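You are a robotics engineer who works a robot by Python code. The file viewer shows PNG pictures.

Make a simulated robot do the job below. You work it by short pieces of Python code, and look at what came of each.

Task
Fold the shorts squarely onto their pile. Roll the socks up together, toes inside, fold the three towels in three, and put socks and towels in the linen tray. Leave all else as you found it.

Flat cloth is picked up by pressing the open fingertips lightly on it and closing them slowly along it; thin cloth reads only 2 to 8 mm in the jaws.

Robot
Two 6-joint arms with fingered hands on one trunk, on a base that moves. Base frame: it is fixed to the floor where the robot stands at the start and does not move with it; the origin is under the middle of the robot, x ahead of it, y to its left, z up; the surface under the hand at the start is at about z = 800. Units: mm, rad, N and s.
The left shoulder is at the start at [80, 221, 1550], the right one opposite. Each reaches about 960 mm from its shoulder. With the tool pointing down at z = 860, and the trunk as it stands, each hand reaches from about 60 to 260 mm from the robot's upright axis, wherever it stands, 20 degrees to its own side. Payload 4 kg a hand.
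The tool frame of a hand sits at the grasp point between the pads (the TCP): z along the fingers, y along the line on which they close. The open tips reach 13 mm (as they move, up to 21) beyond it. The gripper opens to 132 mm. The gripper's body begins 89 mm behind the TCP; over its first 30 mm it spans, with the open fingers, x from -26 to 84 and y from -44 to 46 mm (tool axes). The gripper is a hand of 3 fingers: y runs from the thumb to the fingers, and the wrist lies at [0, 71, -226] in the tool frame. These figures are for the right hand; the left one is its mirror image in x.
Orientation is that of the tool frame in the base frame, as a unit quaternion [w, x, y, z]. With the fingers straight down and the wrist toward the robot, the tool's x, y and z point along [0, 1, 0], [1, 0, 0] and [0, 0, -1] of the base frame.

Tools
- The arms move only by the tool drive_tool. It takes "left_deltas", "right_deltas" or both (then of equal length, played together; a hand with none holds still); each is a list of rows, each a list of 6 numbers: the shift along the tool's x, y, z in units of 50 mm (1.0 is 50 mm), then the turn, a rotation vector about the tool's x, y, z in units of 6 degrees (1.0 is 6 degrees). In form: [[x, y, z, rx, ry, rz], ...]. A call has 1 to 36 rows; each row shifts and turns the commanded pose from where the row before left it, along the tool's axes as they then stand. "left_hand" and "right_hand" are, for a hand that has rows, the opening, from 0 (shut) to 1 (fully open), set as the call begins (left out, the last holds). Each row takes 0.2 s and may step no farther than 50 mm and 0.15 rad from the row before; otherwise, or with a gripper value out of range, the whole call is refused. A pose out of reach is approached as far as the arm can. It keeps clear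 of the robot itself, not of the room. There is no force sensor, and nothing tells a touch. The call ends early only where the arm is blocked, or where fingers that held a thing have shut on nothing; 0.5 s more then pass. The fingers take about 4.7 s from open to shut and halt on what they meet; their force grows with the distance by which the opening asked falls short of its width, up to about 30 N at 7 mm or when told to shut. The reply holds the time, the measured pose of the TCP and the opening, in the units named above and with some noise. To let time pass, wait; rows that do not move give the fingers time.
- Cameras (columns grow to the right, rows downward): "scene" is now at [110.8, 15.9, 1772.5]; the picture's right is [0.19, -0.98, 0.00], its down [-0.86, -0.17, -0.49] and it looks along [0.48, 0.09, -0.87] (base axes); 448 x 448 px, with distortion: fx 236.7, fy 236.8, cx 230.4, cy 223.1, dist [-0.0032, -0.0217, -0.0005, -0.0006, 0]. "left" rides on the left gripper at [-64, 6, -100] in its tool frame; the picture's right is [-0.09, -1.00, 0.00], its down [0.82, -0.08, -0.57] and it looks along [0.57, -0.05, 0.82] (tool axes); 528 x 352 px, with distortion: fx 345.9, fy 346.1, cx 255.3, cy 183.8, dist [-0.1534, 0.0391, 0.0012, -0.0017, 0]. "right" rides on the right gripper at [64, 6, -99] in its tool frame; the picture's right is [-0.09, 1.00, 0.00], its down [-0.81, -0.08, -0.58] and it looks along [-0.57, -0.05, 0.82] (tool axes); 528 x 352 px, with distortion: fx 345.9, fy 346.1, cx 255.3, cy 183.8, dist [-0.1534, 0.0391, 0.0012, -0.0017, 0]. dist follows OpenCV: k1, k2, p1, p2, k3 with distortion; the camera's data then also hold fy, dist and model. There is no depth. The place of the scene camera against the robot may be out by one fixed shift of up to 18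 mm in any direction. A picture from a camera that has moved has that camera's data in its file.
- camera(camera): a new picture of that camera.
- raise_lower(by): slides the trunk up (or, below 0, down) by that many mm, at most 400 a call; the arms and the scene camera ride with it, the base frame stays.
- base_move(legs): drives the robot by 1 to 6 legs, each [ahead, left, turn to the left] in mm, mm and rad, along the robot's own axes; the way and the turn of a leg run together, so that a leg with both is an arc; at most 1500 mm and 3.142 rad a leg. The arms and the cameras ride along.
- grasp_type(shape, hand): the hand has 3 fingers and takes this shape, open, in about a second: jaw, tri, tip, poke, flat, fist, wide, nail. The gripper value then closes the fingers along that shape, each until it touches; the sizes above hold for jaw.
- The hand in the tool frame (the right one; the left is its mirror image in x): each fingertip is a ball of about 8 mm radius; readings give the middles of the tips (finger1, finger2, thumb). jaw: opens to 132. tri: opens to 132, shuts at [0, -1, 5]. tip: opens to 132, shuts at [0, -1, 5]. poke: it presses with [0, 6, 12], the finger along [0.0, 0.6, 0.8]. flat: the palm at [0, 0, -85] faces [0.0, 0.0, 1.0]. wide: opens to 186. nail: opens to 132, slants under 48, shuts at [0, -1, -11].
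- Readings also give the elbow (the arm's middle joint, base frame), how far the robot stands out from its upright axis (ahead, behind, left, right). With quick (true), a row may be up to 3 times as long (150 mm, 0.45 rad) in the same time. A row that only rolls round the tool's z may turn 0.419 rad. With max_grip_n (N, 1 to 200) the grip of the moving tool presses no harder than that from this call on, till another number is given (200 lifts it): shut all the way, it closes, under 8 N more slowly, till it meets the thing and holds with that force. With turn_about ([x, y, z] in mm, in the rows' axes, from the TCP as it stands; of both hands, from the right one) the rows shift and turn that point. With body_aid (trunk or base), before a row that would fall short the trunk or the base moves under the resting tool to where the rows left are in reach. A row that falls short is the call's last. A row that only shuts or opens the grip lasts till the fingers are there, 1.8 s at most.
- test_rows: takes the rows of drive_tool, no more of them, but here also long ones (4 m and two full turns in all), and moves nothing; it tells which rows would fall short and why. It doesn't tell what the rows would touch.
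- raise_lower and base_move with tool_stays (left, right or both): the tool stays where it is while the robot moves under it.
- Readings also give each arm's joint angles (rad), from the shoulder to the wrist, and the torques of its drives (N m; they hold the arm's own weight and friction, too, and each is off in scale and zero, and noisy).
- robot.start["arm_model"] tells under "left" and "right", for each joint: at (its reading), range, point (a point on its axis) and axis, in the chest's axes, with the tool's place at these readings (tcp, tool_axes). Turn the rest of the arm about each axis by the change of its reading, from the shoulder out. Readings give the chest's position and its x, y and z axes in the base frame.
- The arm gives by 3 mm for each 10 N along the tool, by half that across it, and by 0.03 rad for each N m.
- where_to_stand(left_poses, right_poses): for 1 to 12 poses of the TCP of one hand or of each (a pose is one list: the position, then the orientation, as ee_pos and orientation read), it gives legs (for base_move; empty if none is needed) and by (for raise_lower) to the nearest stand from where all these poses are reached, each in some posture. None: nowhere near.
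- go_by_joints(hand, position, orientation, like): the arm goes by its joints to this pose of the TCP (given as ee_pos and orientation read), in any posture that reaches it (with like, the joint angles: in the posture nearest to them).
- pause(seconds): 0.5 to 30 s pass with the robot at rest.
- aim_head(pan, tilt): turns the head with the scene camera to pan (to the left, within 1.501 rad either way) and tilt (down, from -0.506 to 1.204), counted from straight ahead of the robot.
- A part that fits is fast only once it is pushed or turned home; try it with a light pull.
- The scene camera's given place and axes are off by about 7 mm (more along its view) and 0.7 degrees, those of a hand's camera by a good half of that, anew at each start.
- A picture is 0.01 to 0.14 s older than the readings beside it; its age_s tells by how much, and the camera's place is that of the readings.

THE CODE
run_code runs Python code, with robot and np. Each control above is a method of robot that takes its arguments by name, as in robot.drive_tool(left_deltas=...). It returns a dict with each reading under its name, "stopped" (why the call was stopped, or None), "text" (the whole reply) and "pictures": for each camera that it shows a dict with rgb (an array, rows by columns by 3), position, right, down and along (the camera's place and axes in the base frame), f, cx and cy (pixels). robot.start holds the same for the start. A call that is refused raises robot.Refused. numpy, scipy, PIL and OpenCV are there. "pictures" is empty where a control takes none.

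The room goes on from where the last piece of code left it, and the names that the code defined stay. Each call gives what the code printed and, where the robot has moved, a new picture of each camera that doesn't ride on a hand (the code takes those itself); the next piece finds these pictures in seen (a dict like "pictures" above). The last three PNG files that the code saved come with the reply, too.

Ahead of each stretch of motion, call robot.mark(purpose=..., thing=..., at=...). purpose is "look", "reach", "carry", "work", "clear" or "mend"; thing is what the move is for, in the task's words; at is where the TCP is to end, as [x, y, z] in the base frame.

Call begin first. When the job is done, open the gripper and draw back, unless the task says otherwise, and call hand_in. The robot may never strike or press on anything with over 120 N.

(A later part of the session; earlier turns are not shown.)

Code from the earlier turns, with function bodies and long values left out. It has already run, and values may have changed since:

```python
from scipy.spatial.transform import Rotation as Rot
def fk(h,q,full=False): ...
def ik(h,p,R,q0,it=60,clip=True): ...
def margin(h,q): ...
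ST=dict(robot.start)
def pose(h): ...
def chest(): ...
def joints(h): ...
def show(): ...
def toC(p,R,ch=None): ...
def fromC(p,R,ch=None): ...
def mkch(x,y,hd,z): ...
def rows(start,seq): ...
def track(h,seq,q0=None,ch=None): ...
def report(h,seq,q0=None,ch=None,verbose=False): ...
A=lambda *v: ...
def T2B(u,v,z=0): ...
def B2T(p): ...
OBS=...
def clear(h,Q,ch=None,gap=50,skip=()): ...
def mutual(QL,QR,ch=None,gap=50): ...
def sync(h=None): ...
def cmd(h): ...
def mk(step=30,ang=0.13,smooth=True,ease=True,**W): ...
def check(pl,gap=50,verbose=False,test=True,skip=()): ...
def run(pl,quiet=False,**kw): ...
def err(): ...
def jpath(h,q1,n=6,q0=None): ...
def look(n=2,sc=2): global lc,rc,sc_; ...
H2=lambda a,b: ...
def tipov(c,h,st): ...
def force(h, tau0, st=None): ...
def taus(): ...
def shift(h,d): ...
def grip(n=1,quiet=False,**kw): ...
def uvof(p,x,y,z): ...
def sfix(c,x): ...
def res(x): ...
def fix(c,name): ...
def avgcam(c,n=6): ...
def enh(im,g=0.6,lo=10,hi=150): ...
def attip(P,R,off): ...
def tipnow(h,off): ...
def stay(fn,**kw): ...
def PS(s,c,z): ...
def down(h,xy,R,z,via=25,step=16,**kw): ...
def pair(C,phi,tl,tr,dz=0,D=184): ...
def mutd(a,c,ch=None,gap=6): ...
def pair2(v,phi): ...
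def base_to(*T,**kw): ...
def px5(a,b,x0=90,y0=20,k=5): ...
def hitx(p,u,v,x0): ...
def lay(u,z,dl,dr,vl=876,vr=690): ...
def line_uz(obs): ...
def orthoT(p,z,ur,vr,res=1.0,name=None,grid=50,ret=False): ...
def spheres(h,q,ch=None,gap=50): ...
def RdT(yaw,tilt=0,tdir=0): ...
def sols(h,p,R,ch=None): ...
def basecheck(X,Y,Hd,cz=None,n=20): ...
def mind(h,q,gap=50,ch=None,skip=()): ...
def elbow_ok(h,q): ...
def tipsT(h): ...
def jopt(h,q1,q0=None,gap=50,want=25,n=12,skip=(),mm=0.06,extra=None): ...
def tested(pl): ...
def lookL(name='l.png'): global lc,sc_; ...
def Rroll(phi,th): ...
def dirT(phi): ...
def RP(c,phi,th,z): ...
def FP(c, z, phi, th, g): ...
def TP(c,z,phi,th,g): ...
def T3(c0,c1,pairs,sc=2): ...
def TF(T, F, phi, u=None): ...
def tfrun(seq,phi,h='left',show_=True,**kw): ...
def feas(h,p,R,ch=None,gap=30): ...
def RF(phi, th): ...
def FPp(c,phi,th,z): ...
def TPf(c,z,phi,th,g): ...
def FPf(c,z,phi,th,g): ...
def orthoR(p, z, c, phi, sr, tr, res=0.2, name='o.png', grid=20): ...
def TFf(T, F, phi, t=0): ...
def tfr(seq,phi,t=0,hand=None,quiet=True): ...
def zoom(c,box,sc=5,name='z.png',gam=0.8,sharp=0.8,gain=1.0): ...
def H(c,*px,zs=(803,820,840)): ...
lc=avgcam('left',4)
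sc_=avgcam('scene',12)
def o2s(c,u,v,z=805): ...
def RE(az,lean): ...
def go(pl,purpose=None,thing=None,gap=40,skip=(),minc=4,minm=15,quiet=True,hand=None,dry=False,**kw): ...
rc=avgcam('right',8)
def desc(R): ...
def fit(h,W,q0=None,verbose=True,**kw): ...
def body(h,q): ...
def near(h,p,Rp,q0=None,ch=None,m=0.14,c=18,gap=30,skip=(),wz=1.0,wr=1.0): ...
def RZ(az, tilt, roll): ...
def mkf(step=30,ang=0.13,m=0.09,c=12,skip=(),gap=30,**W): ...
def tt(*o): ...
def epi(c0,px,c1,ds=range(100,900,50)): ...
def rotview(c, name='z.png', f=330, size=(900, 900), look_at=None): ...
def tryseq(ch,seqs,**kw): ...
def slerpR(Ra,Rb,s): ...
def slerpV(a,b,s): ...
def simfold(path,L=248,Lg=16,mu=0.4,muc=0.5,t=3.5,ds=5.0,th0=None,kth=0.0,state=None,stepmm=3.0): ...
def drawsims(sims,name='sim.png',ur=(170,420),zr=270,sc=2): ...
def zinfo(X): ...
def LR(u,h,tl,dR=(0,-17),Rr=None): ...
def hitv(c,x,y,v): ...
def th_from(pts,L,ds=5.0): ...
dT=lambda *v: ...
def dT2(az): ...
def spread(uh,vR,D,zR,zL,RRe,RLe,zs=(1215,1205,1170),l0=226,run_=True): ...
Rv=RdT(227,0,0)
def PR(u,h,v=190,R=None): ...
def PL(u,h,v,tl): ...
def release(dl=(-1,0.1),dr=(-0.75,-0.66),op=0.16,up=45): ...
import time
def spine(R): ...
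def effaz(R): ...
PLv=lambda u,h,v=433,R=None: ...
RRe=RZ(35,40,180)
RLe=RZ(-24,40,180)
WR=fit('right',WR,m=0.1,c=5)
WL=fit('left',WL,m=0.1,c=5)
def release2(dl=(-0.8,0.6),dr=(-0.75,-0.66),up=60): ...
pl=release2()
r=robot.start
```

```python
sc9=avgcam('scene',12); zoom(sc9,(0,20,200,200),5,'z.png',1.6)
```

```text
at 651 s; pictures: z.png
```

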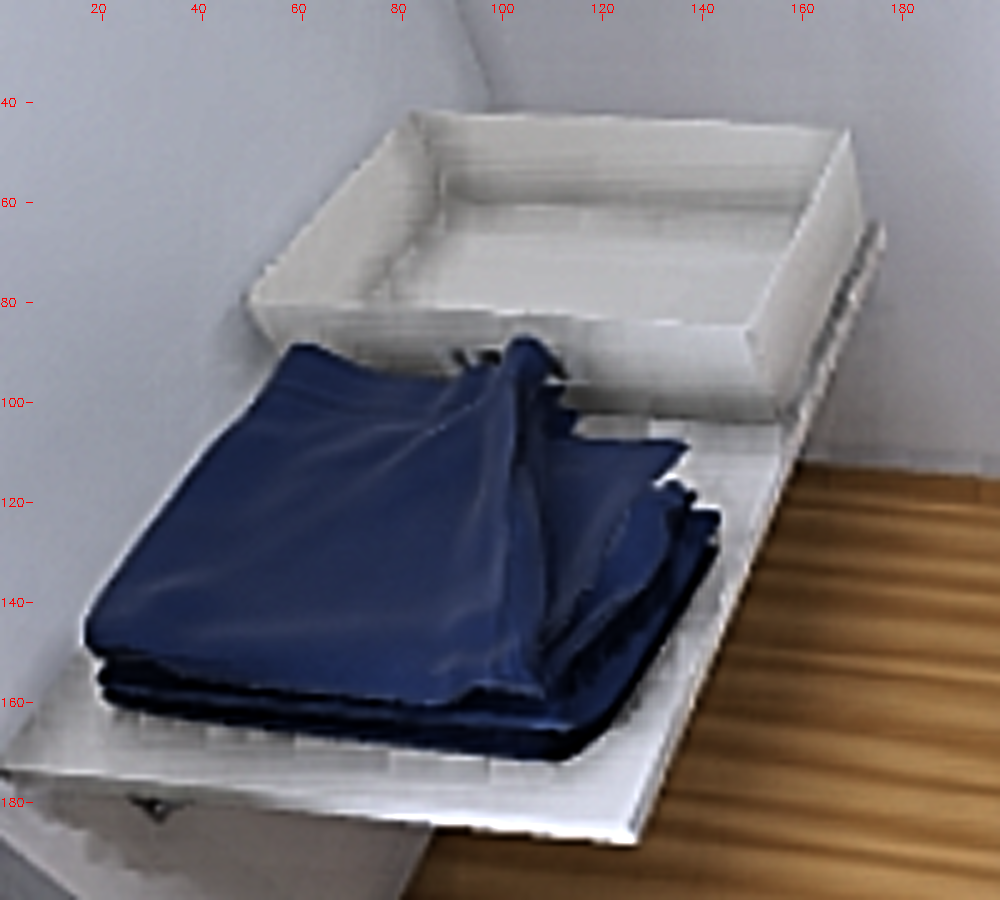

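```python
H(sc9,(49,79),(149,85),(169,45),(82,42),zs=(1200,1210,1220))
H(sc9,(155,103),(172,66),(88,60),(127,187),zs=(1128,1133))
def chk(ch,h,T,R,gap,q0,c=12):
    q,R2,a,e=near(h,T2B(*T),R,q0,ch=ch,m=0.1,c=c,gap=gap,skip=('pinkf','green','yellowf','socks','tray'))
    return a,e,q
qL0=np.array([0.0,0.4,1.5,0.8,-1.5,2.0]); qR0=np.array([-0.2,0.4,1.5,0.8,-1.5,2.0])
RpL=RdT(92); RpR=RdT(268)
def scan(x,y,hd,z):
    ch=mkch(x,y,hd,z); out=[]
    for u in (72,183,330):
        out.append('%2.0f/%2.0f'%(chk(ch,'left',(u,395,820),RpL,50,qL0)[0],chk(ch,'right',(u,230,820),RpR,50,qR0)[0]))
    for u,zz in ((250,1290),(435,1290),(435,1160)):
        out.append('%2.0f/%2.0f'%(chk(ch,'left',(u,835,zz),RpL,20,qL0)[0],chk(ch,'right',(u,710,zz),RpR,20,qR0)[0]))
    print((x,y,hd,z),' '.join(out))
import time; t0=time.time()
for b in [(220,60,0,1585),(220,60,10,1585),(220,110,0,1585),(220,110,10,1585),(260,100,5,1585),(220,0,15,1585),(220,160,0,1585)]:
    scan(*b)
print(time.time()-t0)
```

```text
(49, 79) [[379.0, 965.0, 1200.0], [362.0, 949.0, 1210.0], [346.0, 933.0, 1220.0]]
(149, 85) [[375.0, 620.0, 1200.0], [359.0, 613.0, 1210.0], [343.0, 605.0, 1220.0]]
(169, 45) [[632.0, 622.0, 1200.0], [610.0, 614.0, 1210.0], [588.0, 606.0, 1220.0]]
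(82, 42) [[630.0, 965.0, 1200.0], [608.0, 949.0, 1210.0], [586.0, 934.0, 1220.0]]
(155, 103) [[390.0, 625.0, 1128.0], [383.0, 622.0, 1133.0]]
(172, 66) [[627.0, 624.0, 1128.0], [618.0, 621.0, 1133.0]]
(88, 60) [[639.0, 981.0, 1128.0], [630.0, 974.0, 1133.0]]
(127, 187) [[28.0, 600.0, 1128.0], [25.0, 597.0, 1133.0]]
(220, 60, 0, 1585)  0/ 0 31/ 0 33/ 0 44/ 0 30/ 0 43/ 3
(220, 60, 10, 1585)  0/ 5 16/ 0 17/ 0 40/ 0 24/ 0  8/ 0
(220, 110, 0, 1585)  4/ 0 32/ 0 14/ 1 54/ 0 31/ 0 22/ 0
(220, 110, 10, 1585)  6/ 1 28/ 0 62/ 0 37/ 0 23/ 0  7/ 0
(260, 100, 5, 1585) 12/ 7 35/ 0 67/ 0 78/ 0 40/ 0 37/ 0
(220, 0, 15, 1585)  0/ 9  0/ 0 16/ 0 41/ 0 23/ 0  3/ 0
(220, 160, 0, 1585) 10/ 0 36/ 0 30/ 3 69/ 0 35/ 0 28/ 0
9.938181161880493
at 651 s; pictures: none, as the robot has not moved
```

```python
qL0=np.array([0.0,0.3,1.6,0.3,-1.3,2.6]); qR0=np.array([-0.2,0.3,1.6,-0.3,-1.3,-2.6])
RpL=RdT(160); RpR=RdT(172)
def row(ch,T,dv=96,gap=50):
    a=chk(ch,'left',(T[0],T[1]+dv,T[2]),RpL,gap,qL0); b=chk(ch,'right',(T[0],T[1]-dv,T[2]),RpR,gap,qR0)
    print('  ',T,'L %.0f'%a[0],a[2].round(2),'R %.0f'%b[0],b[2].round(2))
print('now'); ch=chest()
for T in [(70,312,822),(70,312,950),(100,340,1120),(130,390,1120)]: row(ch,T)
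for b in [(200,-130,0,1585),(150,-130,0,1550)]:
    print(b); ch=mkch(*b)
    for T in [(183,305,822),(330,315,822),(330,350,1050),(330,390,1295)]: row(ch,T)
for b in [(220,70,0,1585),(200,130,0,1585),(200,130,0,1550),(200,180,0,1585)]:
    print(b); ch=mkch(*b)
    for T in [(330,600,1295),(435,780,1295),(435,780,1157),(555,780,1157)]: row(ch,T)
```

```text
now
   (70, 312, 822) L 2 [-0.11 -0.07  1.77  0.17 -1.02  2.9 ] R 0 [-0.49  0.08  1.61 -0.4  -1.11 -2.5 ]
   (70, 312, 950) L 5 [-0.1  -0.    2.08  0.18 -1.39  2.9 ] R 0 [-0.49  0.15  1.91 -0.35 -1.45 -2.64]
   (100, 340, 1120) L 6 [-0.06  0.35  2.23  0.16 -1.89  2.9 ] R 0 [-0.52  0.49  1.98 -0.38 -1.84 -2.77]
   (130, 390, 1120) L 1 [ 0.09  0.41  2.12  0.25 -1.86  2.9 ] R 0 [-0.58  0.58  1.8  -0.41 -1.78 -2.7 ]
(200, -130, 0, 1585)
   (183, 305, 822) L 0 [-0.15 -0.22  1.4   0.18 -0.5   2.88] R 0 [-0.64 -0.03  1.22 -0.66 -0.74 -2.04]
   (330, 315, 822) L 0 [-0.05  0.19  0.95  0.33 -0.48  2.67] R 0 [-0.48  0.45  0.55 -0.77 -0.51 -2.  ]
   (330, 350, 1050) L 0 [ 0.04  0.06  1.8   0.22 -1.2   2.81] R 0 [-0.55  0.28  1.52 -0.41 -1.23 -2.49]
   (330, 390, 1295) L 0 [ 0.14  0.4   2.16  0.28 -1.9   2.9 ] R 0 [-0.62  0.59  1.8  -0.43 -1.8  -2.68]
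(150, -130, 0, 1550)
   (183, 305, 822) L 0 [-0.13 -0.13  1.44  0.17 -0.62  2.88] R 0 [-0.56  0.04  1.25 -0.56 -0.78 -2.21]
   (330, 315, 822) L 0 [-0.04  0.29  0.92  0.3  -0.55  2.7 ] R 0 [-0.44  0.57  0.45 -0.71 -0.5  -2.09]
   (330, 350, 1050) L 0 [ 0.03  0.21  1.71  0.21 -1.26  2.83] R 0 [-0.5   0.41  1.43 -0.38 -1.25 -2.56]
   (330, 390, 1295) L 1 [ 0.12  0.56  2.    0.27 -1.9   2.9 ] R 0 [-0.57  0.73  1.65 -0.4  -1.78 -2.71]
(220, 70, 0, 1585)
   (330, 600, 1295) L 16 [ 0.2   0.16  2.43  0.32 -1.66  2.85] R 0 [-0.68  0.55  1.89 -0.47 -1.85 -2.66]
   (435, 780, 1295) L 2 [ 0.49  0.62  1.74  0.45 -1.79  2.6 ] R 0 [-0.81  1.04  0.92 -0.52 -1.48 -2.34]
   (435, 780, 1157) L 14 [ 0.43  0.51  1.51  0.34 -1.61  2.34] R 0 [-0.81  0.96  0.66 -0.56 -1.19 -2.16]
   (555, 780, 1157) L 2 [ 0.41  0.76  1.04  0.42 -1.25  2.42] R 64 [-0.6   0.69  0.81 -0.8  -0.34 -1.13]
(200, 130, 0, 1585)
   (330, 600, 1295) L 67 [ 0.36  0.51  1.52  1.49 -1.91  2.9 ] R 0 [-0.55  0.51  1.95 -0.4  -1.85 -2.75]
   (435, 780, 1295) L 2 [ 0.37  0.61  1.77  0.37 -1.77  2.68] R 0 [-0.72  0.94  1.11 -0.48 -1.52 -2.46]
   (435, 780, 1157) L 12 [ 0.31  0.51  1.52  0.21 -1.55  2.63] R 0 [-0.72  0.83  0.91 -0.5  -1.25 -2.31]
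   (555, 780, 1157) L 45 [ 0.26  0.33  1.51  0.47 -0.71  1.93] R 31 [-0.53  1.03  0.45 -0.28 -0.72 -2.01]
(200, 130, 0, 1550)
   (330, 600, 1295) L 99 [ 0.36  0.58  1.15  1.96 -1.91  2.9 ] R 1 [-0.55  0.57  1.98 -0.41 -1.91 -2.79]
   (435, 780, 1295) L 2 [ 0.37  0.67  1.78  0.38 -1.84  2.71] R 0 [-0.72  0.99  1.12 -0.47 -1.58 -2.48]
   (435, 780, 1157) L 19 [ 0.3   0.64  1.4   0.18 -1.72  2.66] R 0 [-0.72  0.85  0.98 -0.49 -1.33 -2.35]
   (555, 780, 1157) L 2 [ 0.31  0.77  1.12  0.35 -1.3   2.56] R 64 [-0.53  0.6   1.06 -0.58 -0.45 -1.41]
(200, 180, 0, 1585)
   (330, 600, 1295) L 66 [ 0.24  0.51  1.58  1.41 -1.91  2.9 ] R 0 [-0.45  0.47  2.04 -0.34 -1.86 -2.83]
   (435, 780, 1295) L 2 [ 0.27  0.58  1.83  0.32 -1.77  2.75] R 0 [-0.66  0.85  1.29 -0.44 -1.58 -2.54]
   (435, 780, 1157) L 29 [ 0.15  0.49  1.54  0.12 -1.65  2.36] R 0 [-0.66  0.72  1.12 -0.46 -1.31 -2.41]
   (555, 780, 1157) L 2 [ 0.23  0.71  1.14  0.31 -1.23  2.61] R 13 [-0.51  1.06  0.45 -0.31 -0.81 -2.34]
at 651 s; pictures: none, as the robot has not moved
```

```python
OBS['tray']=((360,612,1130),(625,968,1212)); OBS['pile']=((72,617,1128),(355,935,1212))
def ev(ch,h,T,R,q0,gap=40,skip=('tray',)):
    q,e=ik(h,*toC(T2B(*T),R,ch),q0)
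    return (round(e,3) if e>1e-3 else 0),round(margin(h,q),2),round(mind(h,q,gap,ch,tuple(skip)+('table',))),round(q[2],2)
for b in [(120,130,0),(150,130,0),(150,180,0),(120,180,0),(90,180,0),(120,220,0),(150,130,8),(150,180,8),(180,130,10),(150,180,-6)]:
    ch=mkch(*b,1585)
    print(b,[ev(ch,'left',(435,861,z),RpL,np.array([0.3,0.6,1.5,0.3,-1.5,2.6])) for z in (1157,1295)],[ev(ch,'right',(435,669,z),RpR,np.array([-0.6,0.8,1.1,-0.4,-1.4,-2.4])) for z in (1157,1295)])
```

```text
(120, 130, 0) [(0, 0.43, 14, np.float64(1.29)), (0, 0.32, 19, np.float64(1.45))] [(np.float64(0.038), 0.0, 79, np.float64(0.03)), (0, 0.57, 85, np.float64(0.65))]
(150, 130, 0) [(0, 0.42, 7, np.float64(1.43)), (0, 0.31, 19, np.float64(1.58))] [(0, 0.58, 14, np.float64(0.61)), (0, 0.54, 85, np.float64(0.89))]
(150, 180, 0) [(0, 0.34, 1, np.float64(1.49)), (0, 0.24, 18, np.float64(1.64))] [(0, 0.58, 14, np.float64(0.9)), (0, 0.45, 85, np.float64(1.1))]
(120, 180, 0) [(0, 0.35, 14, np.float64(1.36)), (0, 0.25, 18, np.float64(1.51))] [(0, 0.61, 14, np.float64(0.66)), (0, 0.46, 85, np.float64(0.92))]
(90, 180, 0) [(0, 0.36, 14, np.float64(1.21)), (0, 0.26, 19, np.float64(1.37))] [(np.float64(0.054), 0.23, 15, np.float64(0.26)), (0, 0.49, 85, np.float64(0.68))]
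(120, 220, 0) [(0, 0.28, 14, np.float64(1.39)), (0, 0.19, 18, np.float64(1.54))] [(0, 0.51, 14, np.float64(0.86)), (0, 0.39, 85, np.float64(1.07))]
(150, 130, 8) [(0, 0.42, 14, np.float64(1.3)), (0, 0.31, 19, np.float64(1.45))] [(0, 0.64, 14, np.float64(0.92)), (0, 0.5, 85, np.float64(1.12))]
(150, 180, 8) [(0, 0.33, 14, np.float64(1.36)), (0, 0.24, 18, np.float64(1.51))] [(0, 0.54, 14, np.float64(1.12)), (0, 0.41, 85, np.float64(1.29))]
(180, 130, 10) [(0, 0.41, 12, np.float64(1.4)), (0, 0.3, 19, np.float64(1.55))] [(0, 0.62, 14, np.float64(1.13)), (0, 0.4, 85, np.float64(1.3))]
(150, 180, -6) [(0, 0.35, -11, np.float64(1.57)), (0, 0.24, 18, np.float64(1.72))] [(0, 0.61, 14, np.float64(0.68)), (0, 0.47, 85, np.float64(0.94))]
at 651 s; pictures: none, as the robot has not moved
```

```python
ch=mkch(160,140,10,1585)
print([ev(ch,'left',(455,852,z),RpL,np.array([0.3,0.6,1.5,0.3,-1.5,2.6])) for z in (1165,1295)],[ev(ch,'right',(455,678,z),RpR,np.array([-0.6,0.8,1.1,-0.4,-1.4,-2.4])) for z in (1165,1295)])
pl=release2(dl=(-0.35,0.93))
pl={h:pl[h][:8] for h in pl}
pL,RL=pl['left'][-1]; pR,RR=pl['right'][-1]
pl['left'].append((pL+dT(3,6,35),slerpR(RL,RpL,0.15))); pl['right'].append((pR+dT(0,-4,35),RR))
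go(pl,dry=True,gap=22)
print([B2T(p).round(0).tolist() for p,R in pl['left']])
```

```text
[(0, 0.38, 22, np.float64(1.25)), (0, 0.29, 28, np.float64(1.39))] [(0, 0.62, 22, np.float64(0.94)), (0, 0.5, 97, np.float64(1.12))]
  clear left {'table/tip': (12, 'tip', 0), 'pinkf/tip': (57, 'tip', 0), 'yellowf/tip': (-8, 'tip', 0), 'table': (31, 'hand4', 0), 'yellowf': (19, 'hand4', 0)}
  clear right {'table/tip': (11, 'tip', 0), 'yellowf/tip': (-8, 'tip', 0), 'table': (30, 'hand3', 0), 'yellowf': (27, 'hand4', 0)}
left n9 err 0.000 margin 0.48 clear -8@0; right n9 err 0.000 margin 0.53 clear -8@0
  mutual (215, 'tip', 'tip', 3)
Traceback (most recent call last):
  File "code317", line 7, in <module>
    go(pl,dry=True,gap=22)
    ~~^^^^^^^^^^^^^^^^^^^^
  File "code141", line 11, in go
    if not ok: raise RuntimeError('not run')
               ^^^^^^^^^^^^^^^^^^^^^^^^^^^^^
RuntimeError: not run
at 651 s; pictures: none, as the robot has not moved
```

```python
go(pl,'clear','towels',gap=22,skip=('yellowf',),hand='right',left_hand=0.16,right_hand=0.16)
time.sleep(0.5); look(1); zoom(sc_,(170,150,300,280),7,'z.png',1.2); show()
```

```text
left n9 err 0.000 margin 0.48 clear 57@0; right n9 err 0.000 margin 0.53 clear 65@0
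  mutual (215, 'tip', 'tip', 3)
left hand would fall short: row 7, 8 (row 7: the arm would meet the robot's body; short by 6.0 mm and 0.0 rad; the last pose is in reach with the trunk moved by 100.0 mm; with body_aid the robot looks for a place from which the rows are in reach)
left fingertips at the last pose, as now bent (base frame): [[448.0, 119.0, 895.0], [440.0, 96.0, 895.0], [451.0, 105.0, 901.0]]
right fingertips at the 
Traceback (most recent call last):
  File "code318", line 1, in <module>
    go(pl,'clear','towels',gap=22,skip=('yellowf',),hand='right',left_hand=0.16,right_hand=0.16)
    ~~^^^^^^^^^^^^^^^^^^^^^^^^^^^^^^^^^^^^^^^^^^^^^^^^^^^^^^^^^^^^^^^^^^^^^^^^^^^^^^^^^^^^^^^^^^
  File "code141", line 11, in go
    if not ok: raise RuntimeError('not run')
               ^^^^^^^^^^^^^^^^^^^^^^^^^^^^^
RuntimeError: not run
at 651 s; pictures: scene
```

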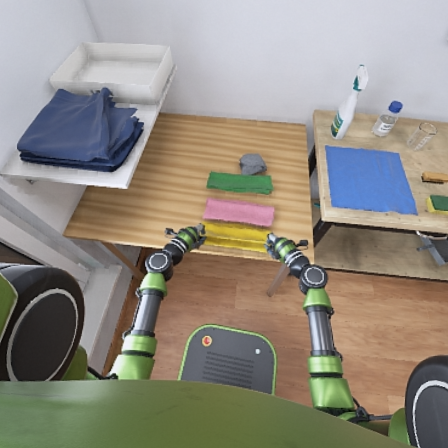

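```python
pl=release2(dl=(-0.2,0.98)); pl={h:pl[h][:8] for h in pl}
RL=pl['left'][0][1]
pl['left']=[(p,slerpR(RL,RpL,s)) for (p,_),s in zip(pl['left'],(0,0,0,0,0.03,0.1,0.25,0.42))]
pL,RL2=pl['left'][-1]; pR,RR=pl['right'][-1]
pl['left'].append((pL+dT(5,4,35),slerpR(RL,RpL,0.6))); pl['right'].append((pR+dT(4,-4,35),slerpR(RR,Rv,0.15)))
for h in pl:
    Q,E=track(h,pl[h]); print([round(body(h,q)) for q in Q], round(body(h,joints(h))))
go(pl,'clear','towels',gap=22,skip=('yellowf',),hand='right',left_hand=0.16,right_hand=0.16)
time.sleep(0.5); look(1); zoom(sc_,(170,150,300,280),7,'z.png',1.2); show()
```

```text
[11, 11, 11, 11, 10, 7, 7, 13, 35] 11
[49, 50, 50, 50, 47, 42, 32, 20, 26] 49
left n9 err 0.000 margin 0.45 clear 57@0; right n9 err 0.000 margin 0.50 clear 65@0
  mutual (215, 'tip', 'tip', 3)
t 654.3 stopped None base [-12.0, -129.5, 0.004] chest [-10.8, -129.8, 1414.8]
left [455.6, 109.3, 901.9] gap 21.8 q [ 0.21 -0.29  2.13  0.52 -0.99  2.53] tau [-0.75  3.96  8.85  0.27  0.57  0.03]
right [440.1, -236.9, 901.6] gap 21.8 q [ 0.02 -0.41  2.08  1.07 -0.8   1.98] tau [0.2  3.17 8.67 0.47 0.2  0.43]
at 654 s; pictures: scene, hands.png, z.png
```

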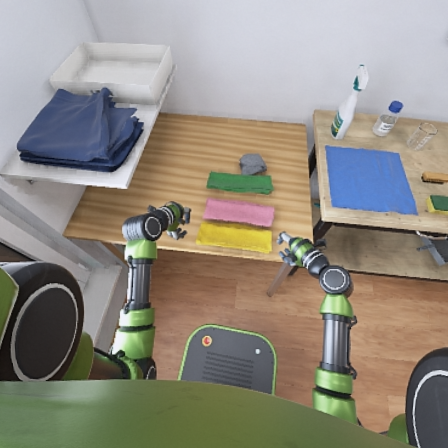

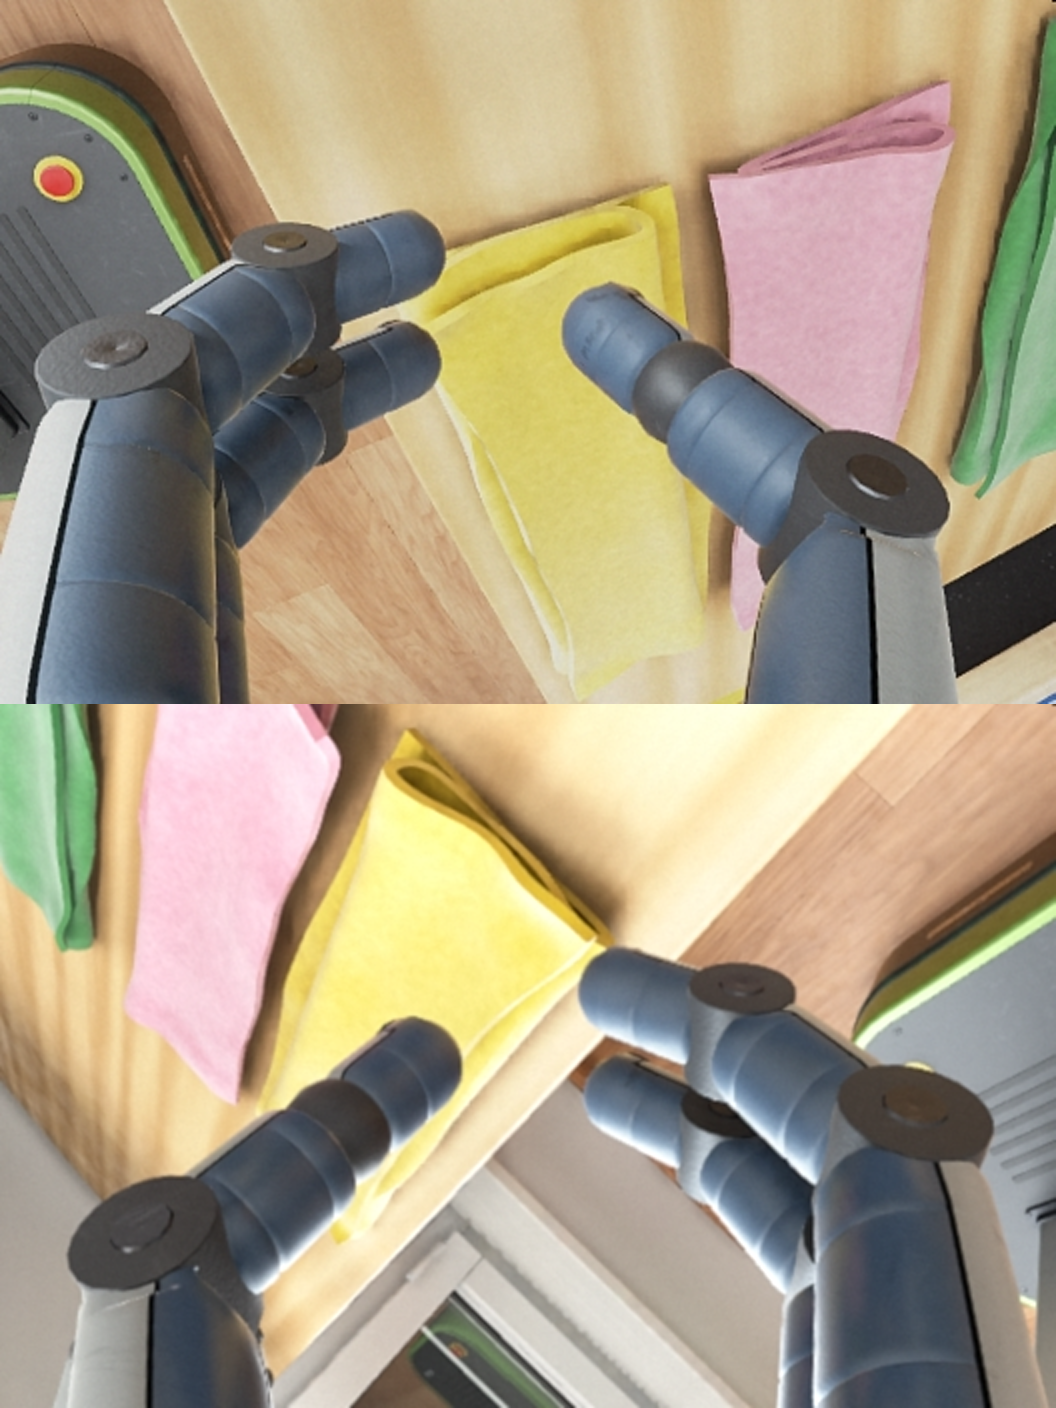

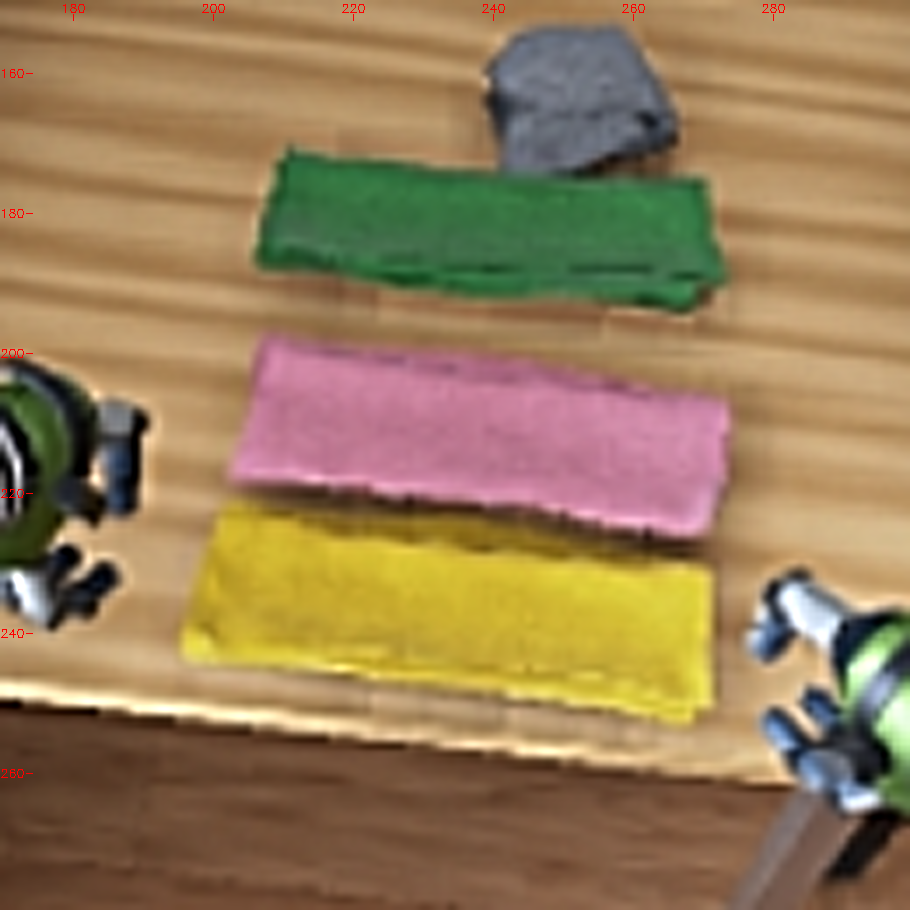

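```python
orthoT(lc,818,(-20,260),(130,500),0.4,'o.png')
orthoT(sc_,818,(-20,520),(130,500),0.5,'o2.png')
RpL=RdT(157); RpR=RdT(172)
qa=joints('right'); qb,e=ik('right',*toC(T2B(68,224,885),RpR),np.array([-0.49,0.1,1.7,-0.38,-1.25,-2.55])); print(qa.round(2),qb.round(2),e)
n=32; seq=[]
for i in range(1,n+1):
    s=i/n; s=s*0.85+0.15*(0.5-0.5*np.cos(np.pi*s)); q=qa+(qb-qa)*s
    p,R=fromC(*fk('right',q),None); seq.append((p,R))
    if i%4==0: print(B2T(p).round(0),desc(R),round(body('right',q)),round(mind('right',q,55)))
```

```text
[ 0.02 -0.41  2.08  1.07 -0.8   1.98] [-0.51  0.1   1.77 -0.38 -1.28 -2.56] 4.594879813860515e-06
[ 45. 114. 903.] z az 1 tilt 40 | y az 248 el -18 38 71
[ 92. 113. 931.] z az 353 tilt 60 | y az 269 el 11 52 87
[127. 154. 968.] z az 5 tilt 79 | y az 286 el 45 65 103
[132. 222. 980.] z az 27 tilt 85 | y az 328 el 81 77 98
[111. 280. 957.] z az 51 tilt 75 | y az 112 el 61 87 88
[ 83. 295. 916.] z az 69 tilt 53 | y az 132 el 31 96 60
[ 67. 269. 885.] z az 81 tilt 26 | y az 151 el 10 103 41
[ 68. 224. 885.] z az 41 tilt 0 | y az 172 el -0 109 46
at 654 s; pictures: o.png, o2.png
```

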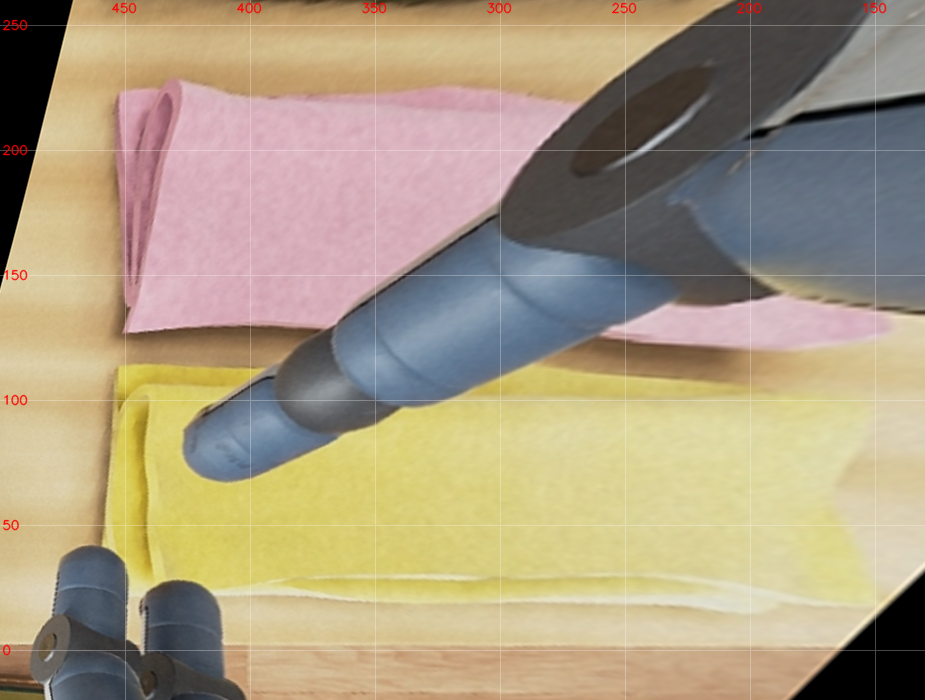

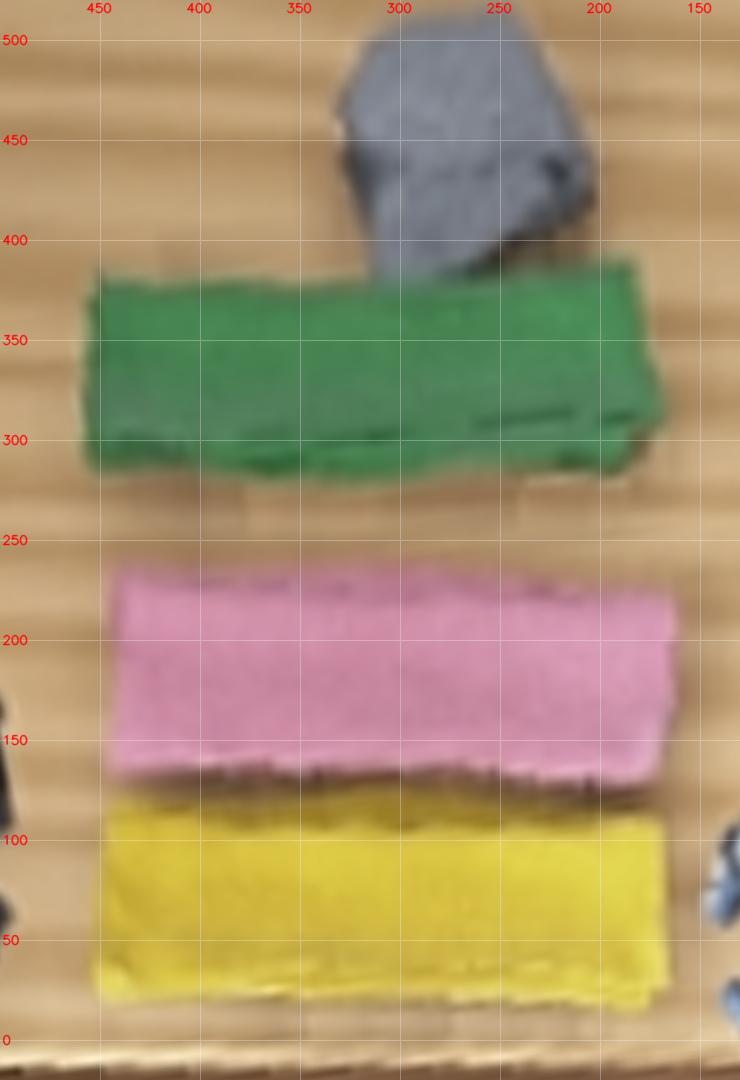

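```python
qb,e=ik('right',*toC(T2B(66,226,880),RpR),qb)
n=33; seqR=[]
for i in range(1,n+1):
    s=i/n; s=s*0.85+0.15*(0.5-0.5*np.cos(np.pi*s)); q=qa+(qb-qa)*s
    seqR.append(fromC(*fk('right',q),None))
pL,RL=cmd('left'); pe=T2B(66,398,880); seqL=[]
for i in range(1,n+1):
    s=np.clip((i-14)/(n-14),0,1); s=0.5-0.5*np.cos(np.pi*s); seqL.append((pL+(pe-pL)*s,slerpR(RL,RpL,s)))
pl={'left':seqL,'right':seqR}
print(max(Rot.from_matrix(a[1].T@b[1]).magnitude() for a,b in zip([cmd('right')]+seqR,seqR)))
go(pl,'reach','towels',gap=50,hand='right',left_hand=0.38,right_hand=0.38)
show(); print(tipsT('left'),tipsT('right')); look(1)
```

```text
0.1905314457187587
left n33 err 0.000 margin 0.07 clear 41@32; right n33 err 0.000 margin 0.46 clear 35@29
  mutual (40, 'wrist', 'wrist', 32)
Traceback (most recent call last):
  File "code321", line 11, in <module>
    go(pl,'reach','towels',gap=50,hand='right',left_hand=0.38,right_hand=0.38)
    ~~^^^^^^^^^^^^^^^^^^^^^^^^^^^^^^^^^^^^^^^^^^^^^^^^^^^^^^^^^^^^^^^^^^^^^^^^
  File "code141", line 14, in go
    r=run(pl,quiet=quiet,**kw)
  File "code9", line 55, in run
    r=upd(robot.drive_tool(**{h+'_deltas':rows(cmd(h),pl[h][i:i+36]) for h in pl},**kw))
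          ~~~~~~~~~~~~~~~~^^^^^^^^^^^^^^^^^^^^^^^^^^^^^^^^^^^^^^^^^^^^^^^^^^^^^^^^^^^^^
Refused: row 1 steps farther than a row can; nothing moved
at 654 s; pictures: scene
```

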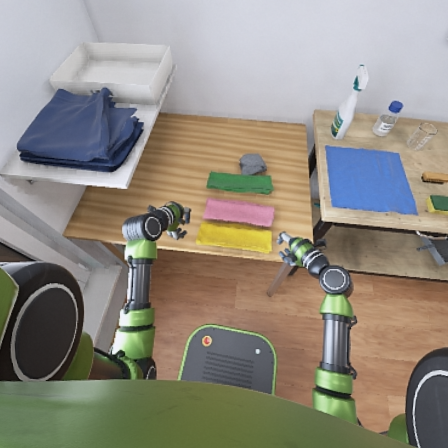

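```python
go(pl,'reach','towels',gap=50,hand='right',left_hand=0.38,right_hand=0.38,quick=True)
show(); print(tipsT('left'),tipsT('right')); look(1)
```

```text
left n33 err 0.000 margin 0.07 clear 41@32; right n33 err 0.000 margin 0.46 clear 35@29
  mutual (40, 'wrist', 'wrist', 32)
t 661.4 stopped None base [-12.1, -129.5, 0.004] chest [-9.9, -129.4, 1414.8]
left [484.0, 18.4, 880.1] gap 50.3 q [-0.15 -0.06  1.94  0.13 -1.19  2.95] tau [-0.17  8.16  8.36  0.15  0.56  0.  ]
right [495.7, -149.8, 880.5] gap 50.0 q [-0.53  0.09  1.77 -0.4  -1.28 -2.54] tau [ 0.77 12.28  8.57 -0.23  0.37  0.35]
[[ 39.4 419.6 875.4]
 [ 29.9 397.8 875.3]
 [ 97.  383.  875.6]] [[ 31.6 220.3 874.7]
 [ 35.4 244.4 874.7]
 [ 99.4 222.8 876.3]]
at 661 s; pictures: scene, hands.png
```

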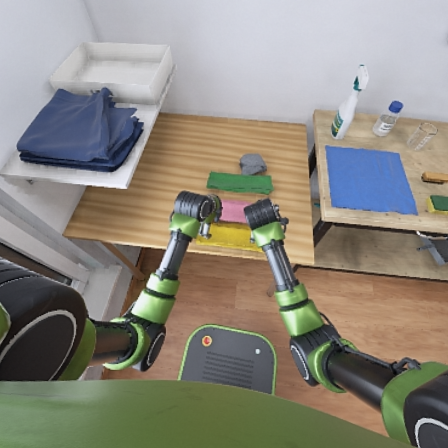

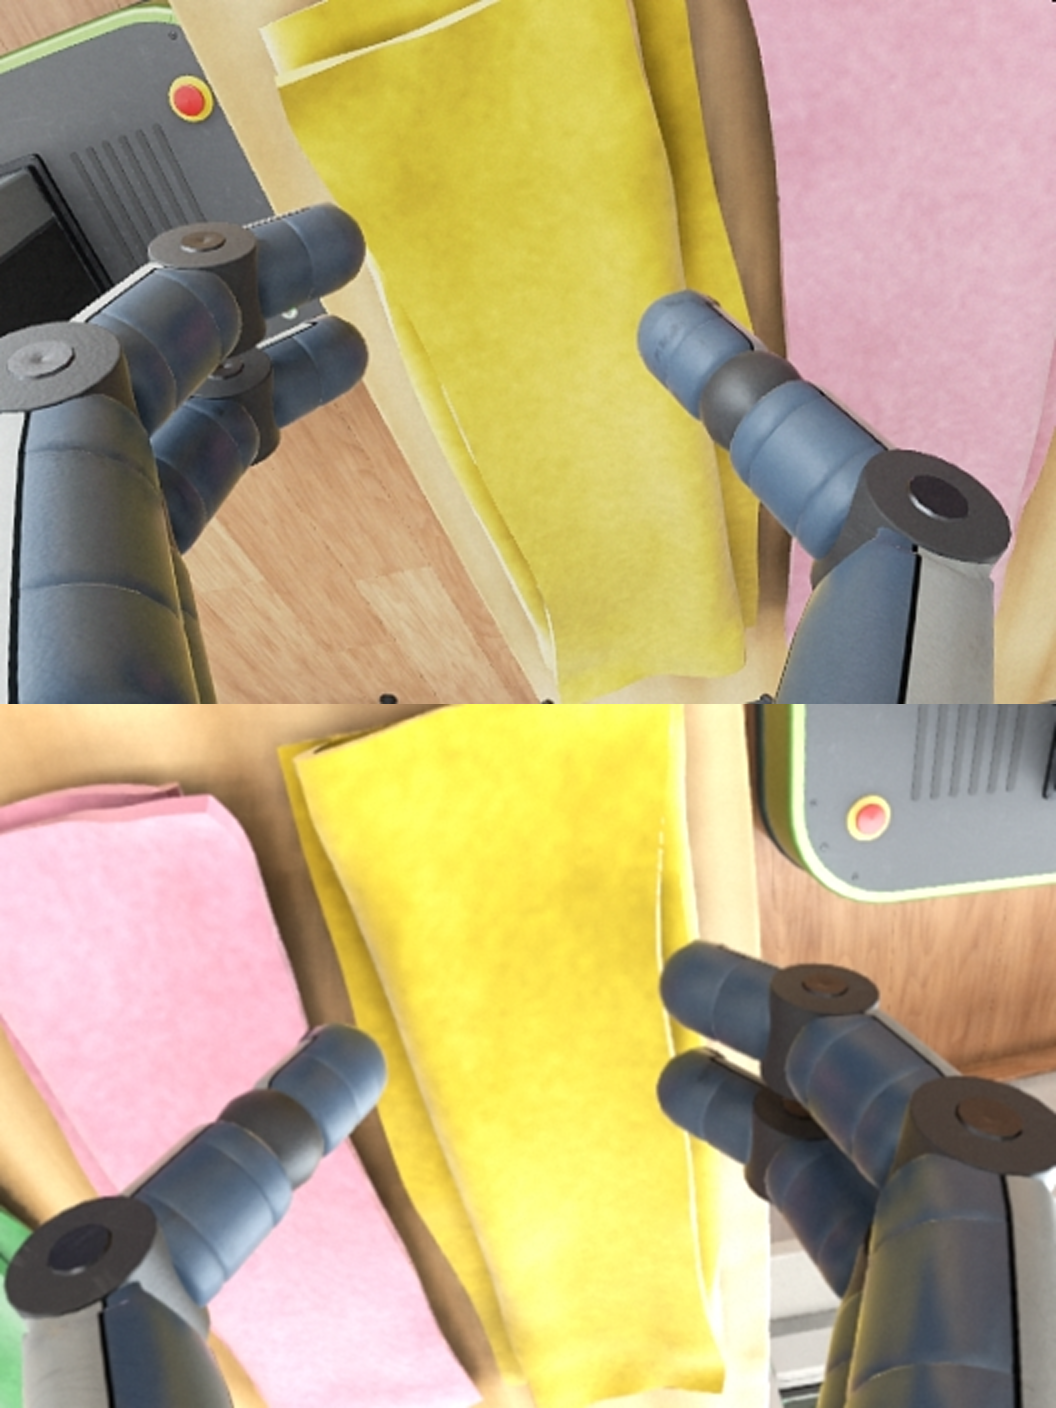

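```python
def press(zs,uL,vL,uR,vR,RL=None,RR=None,via=14):
    RL=RpL if RL is None else RL; RR=RpR if RR is None else RR
    pl=mk(left=[(T2B(uL,vL,zs[0]+via),RL),(T2B(uL,vL,zs[0]),RL)],right=[(T2B(uR,vR,zs[1]+via),RR),(T2B(uR,vR,zs[1]),RR)],step=14)
    return pl
z0={h:pose(h)[0][2]-cmd(h)[0][2] for h in('left','right')}; print(z0)
pl=press((823,823),67.5,399,67.5,225)
go(pl,'reach','towels',gap=50,skip=('yellowf',),hand='right')
show(); err(); look(1)
```

```text
{'left': np.float64(0.10000000000002274), 'right': np.float64(0.5000982153435416)}
left n6 err 0.000 margin 0.07 clear 22@4; right n6 err 0.000 margin 0.46 clear 20@4
  mutual (40, 'wrist', 'wrist', 0)
t 663.3 stopped None base [-12.0, -129.5, 0.004] chest [-10.8, -129.5, 1414.9]
left [485.1, 19.5, 824.5] gap 50.0 q [-0.14 -0.07  1.79  0.14 -1.03  2.92] tau [-0.21  6.59  6.83  0.09  0.29 -0.01]
right [497.0, -150.9, 825.4] gap 49.6 q [-0.52  0.08  1.62 -0.42 -1.14 -2.48] tau [ 1.64 10.06  6.38 -0.28  0.13  0.31]
   left meas-cmd [-0.81 -2.1   1.5 ] rot [ 0.16 -0.03  0.24] tips [[-11.8, 33.1, 4.7], [11.9, 31.2, 5.0], [-0.2, -35.0, 3.8]]
   right meas-cmd [-0.44  1.12  2.4 ] rot [-0.56  0.1  -0.1 ] tips [[12.0, 32.1, 5.3], [-11.6, 33.1, 5.1], [-0.2, -33.8, 4.3]]
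at 663 s; pictures: scene, hands.png
```

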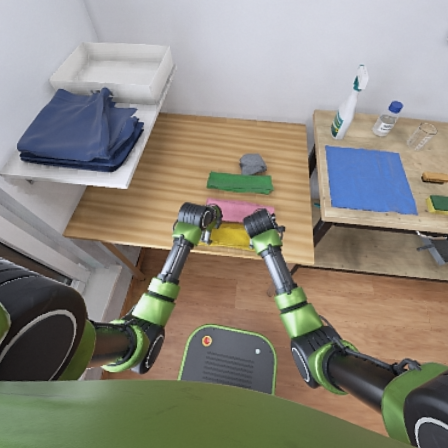

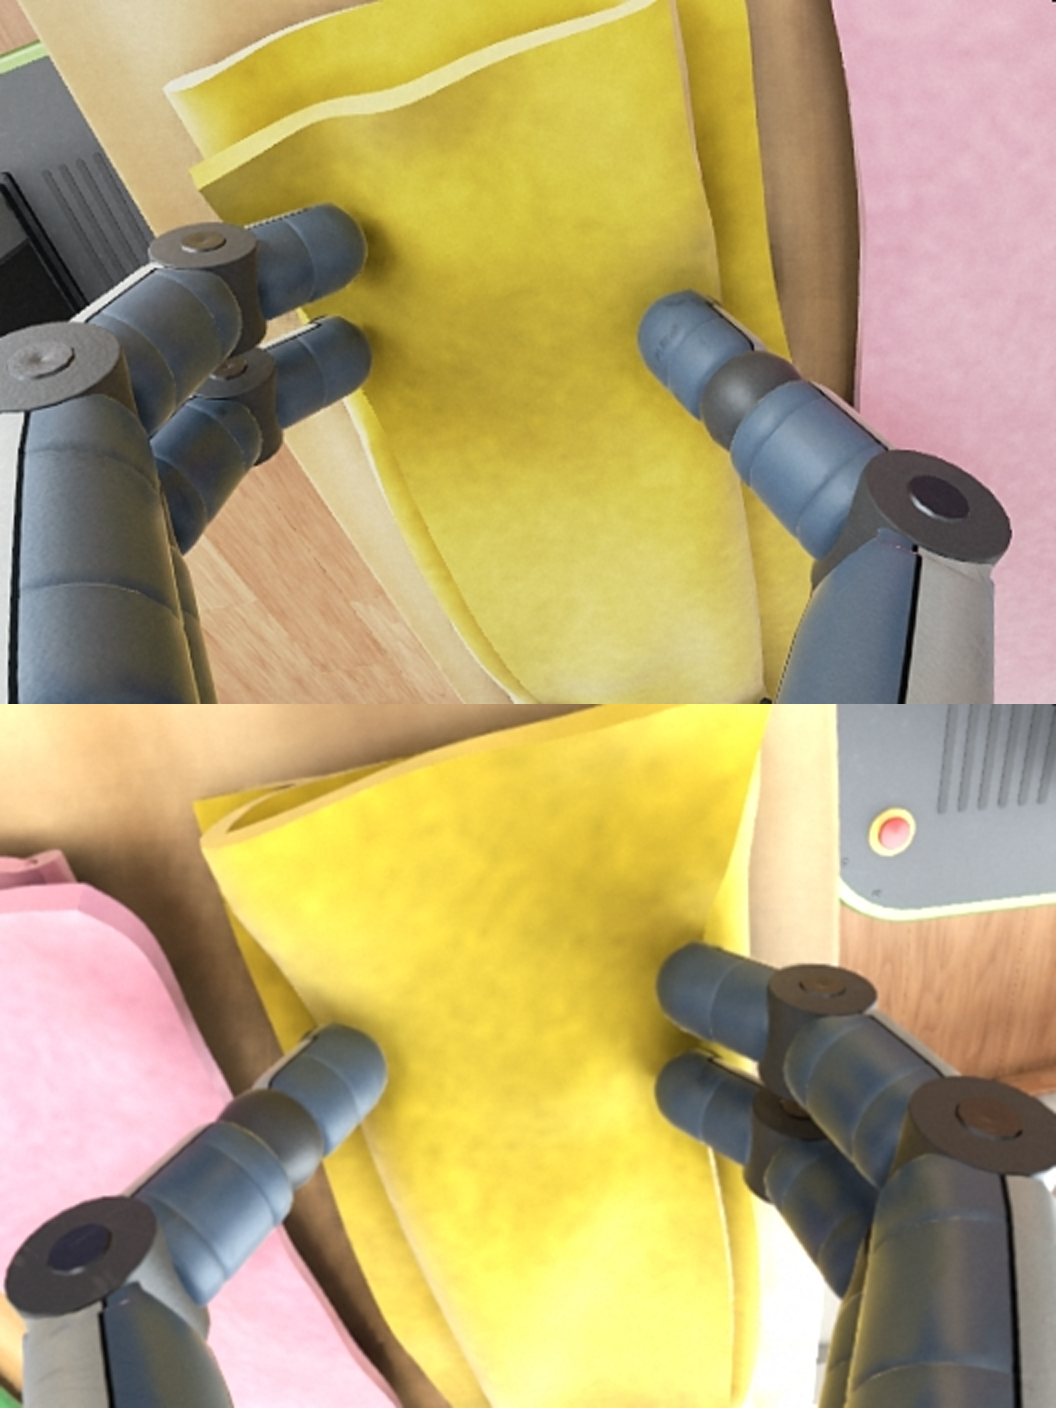

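```python
grip(2,left=0,right=0,max_grip_n=14); look(1)
```

```text
t 666.2 stopped None base [-12.0, -129.5, 0.004] chest [-10.6, -129.6, 1414.8]
left [485.2, 19.0, 824.5] gap 6.1 q [-0.14 -0.07  1.79  0.14 -1.03  2.92] tau [ 0.32  6.02  7.39 -0.23  0.46 -0.17]
right [497.2, -150.9, 824.2] gap 8.8 q [-0.52  0.08  1.62 -0.42 -1.13 -2.48] tau [ 1.21 10.72  7.29 -0.7   0.11  0.32]
   left meas-cmd [-0.85 -2.5   1.65] rot [ 0.16 -0.03  0.24] tips [[-12.8, 6.8, 4.1], [11.6, 8.7, 5.5], [0.0, -16.4, 4.1]]
   right meas-cmd [-0.38  1.22  1.35] rot [-0.65  0.02 -0.01] tips [[11.5, 12.9, 5.0], [-11.7, 12.3, 4.9], [-0.5, -11.7, 4.3]]
at 666 s; pictures: scene, hands.png
```

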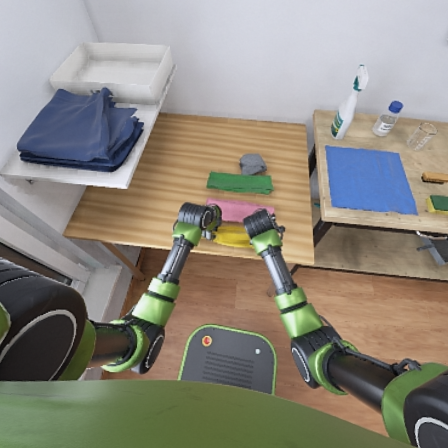

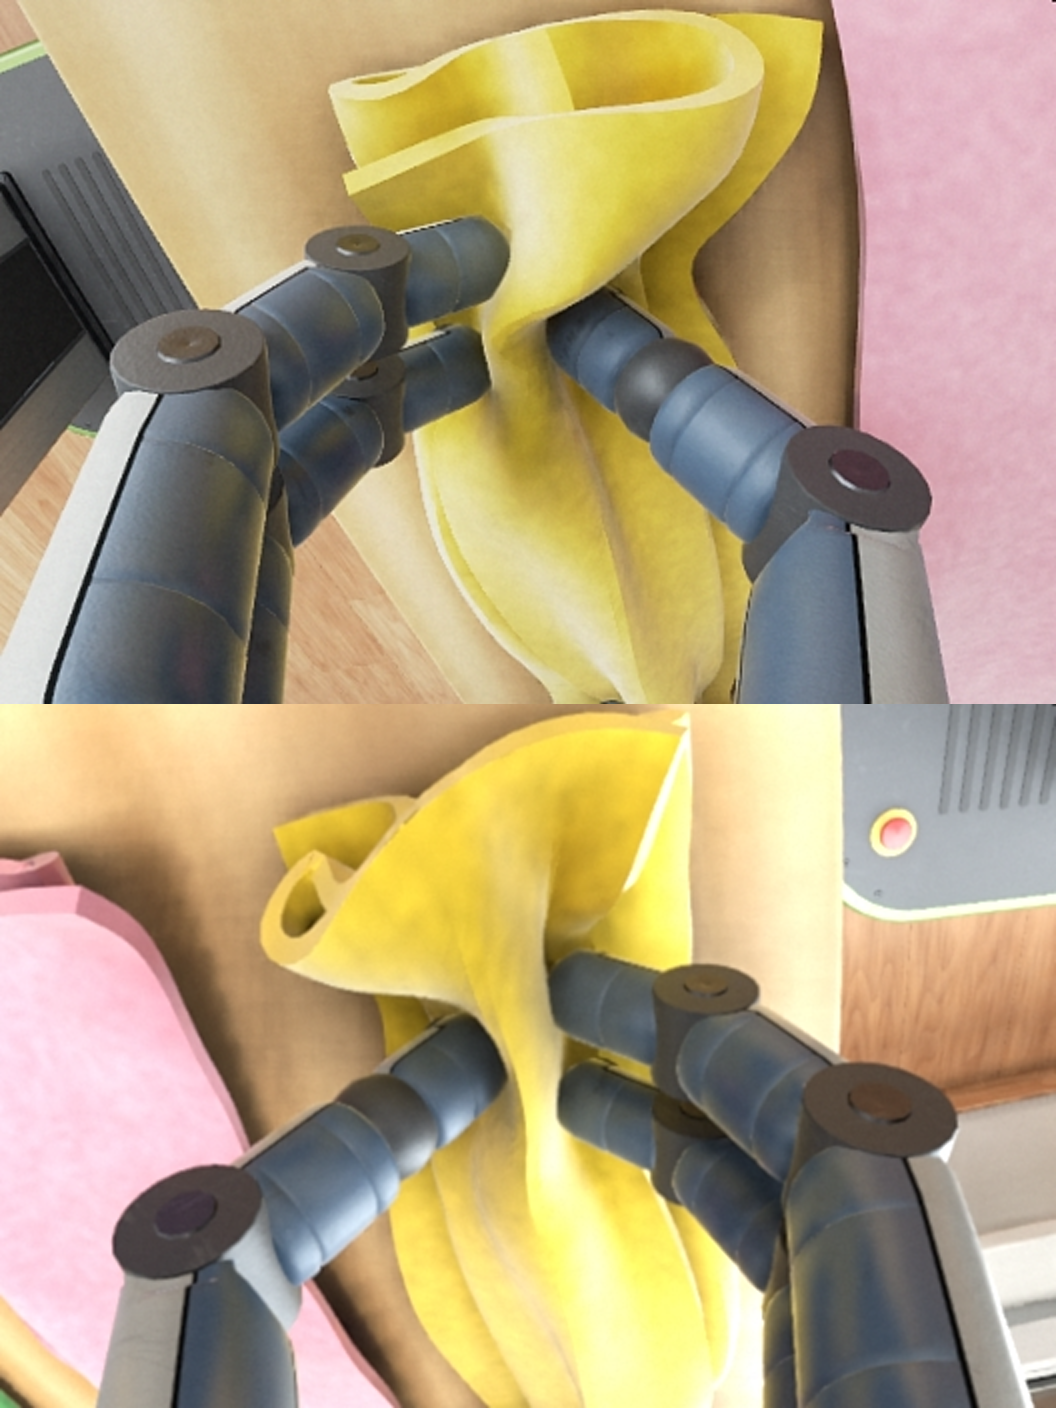

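```python
WL=[(T2B(68,399,850),RpL),(T2B(72,402,920),RpL)]; WR=[(T2B(68,225,850),RpR),(T2B(72,228,920),RpR)]
pl=mkf(left=WL,right=WR,step=16,m=0.07,skip=('yellowf',))
go(pl,'carry','towels',gap=10,skip=('yellowf',),hand='right')
time.sleep(0.5); look(1); zoom(sc_,(170,170,300,280),7,'z.png',1.2); show()
```

```text
left n8 err 0.000 margin 0.07 clear 40@0; right n8 err 0.000 margin 0.41 clear 39@0
  mutual (42, 'wrist', 'wrist', 7)
t 668.5 stopped None base [-12.1, -129.5, 0.004] chest [-9.8, -129.5, 1414.8]
left [489.2, 22.3, 921.0] gap 5.8 q [-0.14 -0.02  2.02  0.13 -1.31  2.95] tau [ 0.21  9.22  8.34 -0.11  0.47 -0.09]
right [501.2, -147.0, 920.3] gap 8.8 q [-0.53  0.13  1.84 -0.39 -1.38 -2.59] tau [ 0.34 13.43  8.5  -0.6   0.17  0.38]
at 669 s; pictures: scene, hands.png, z.png
```

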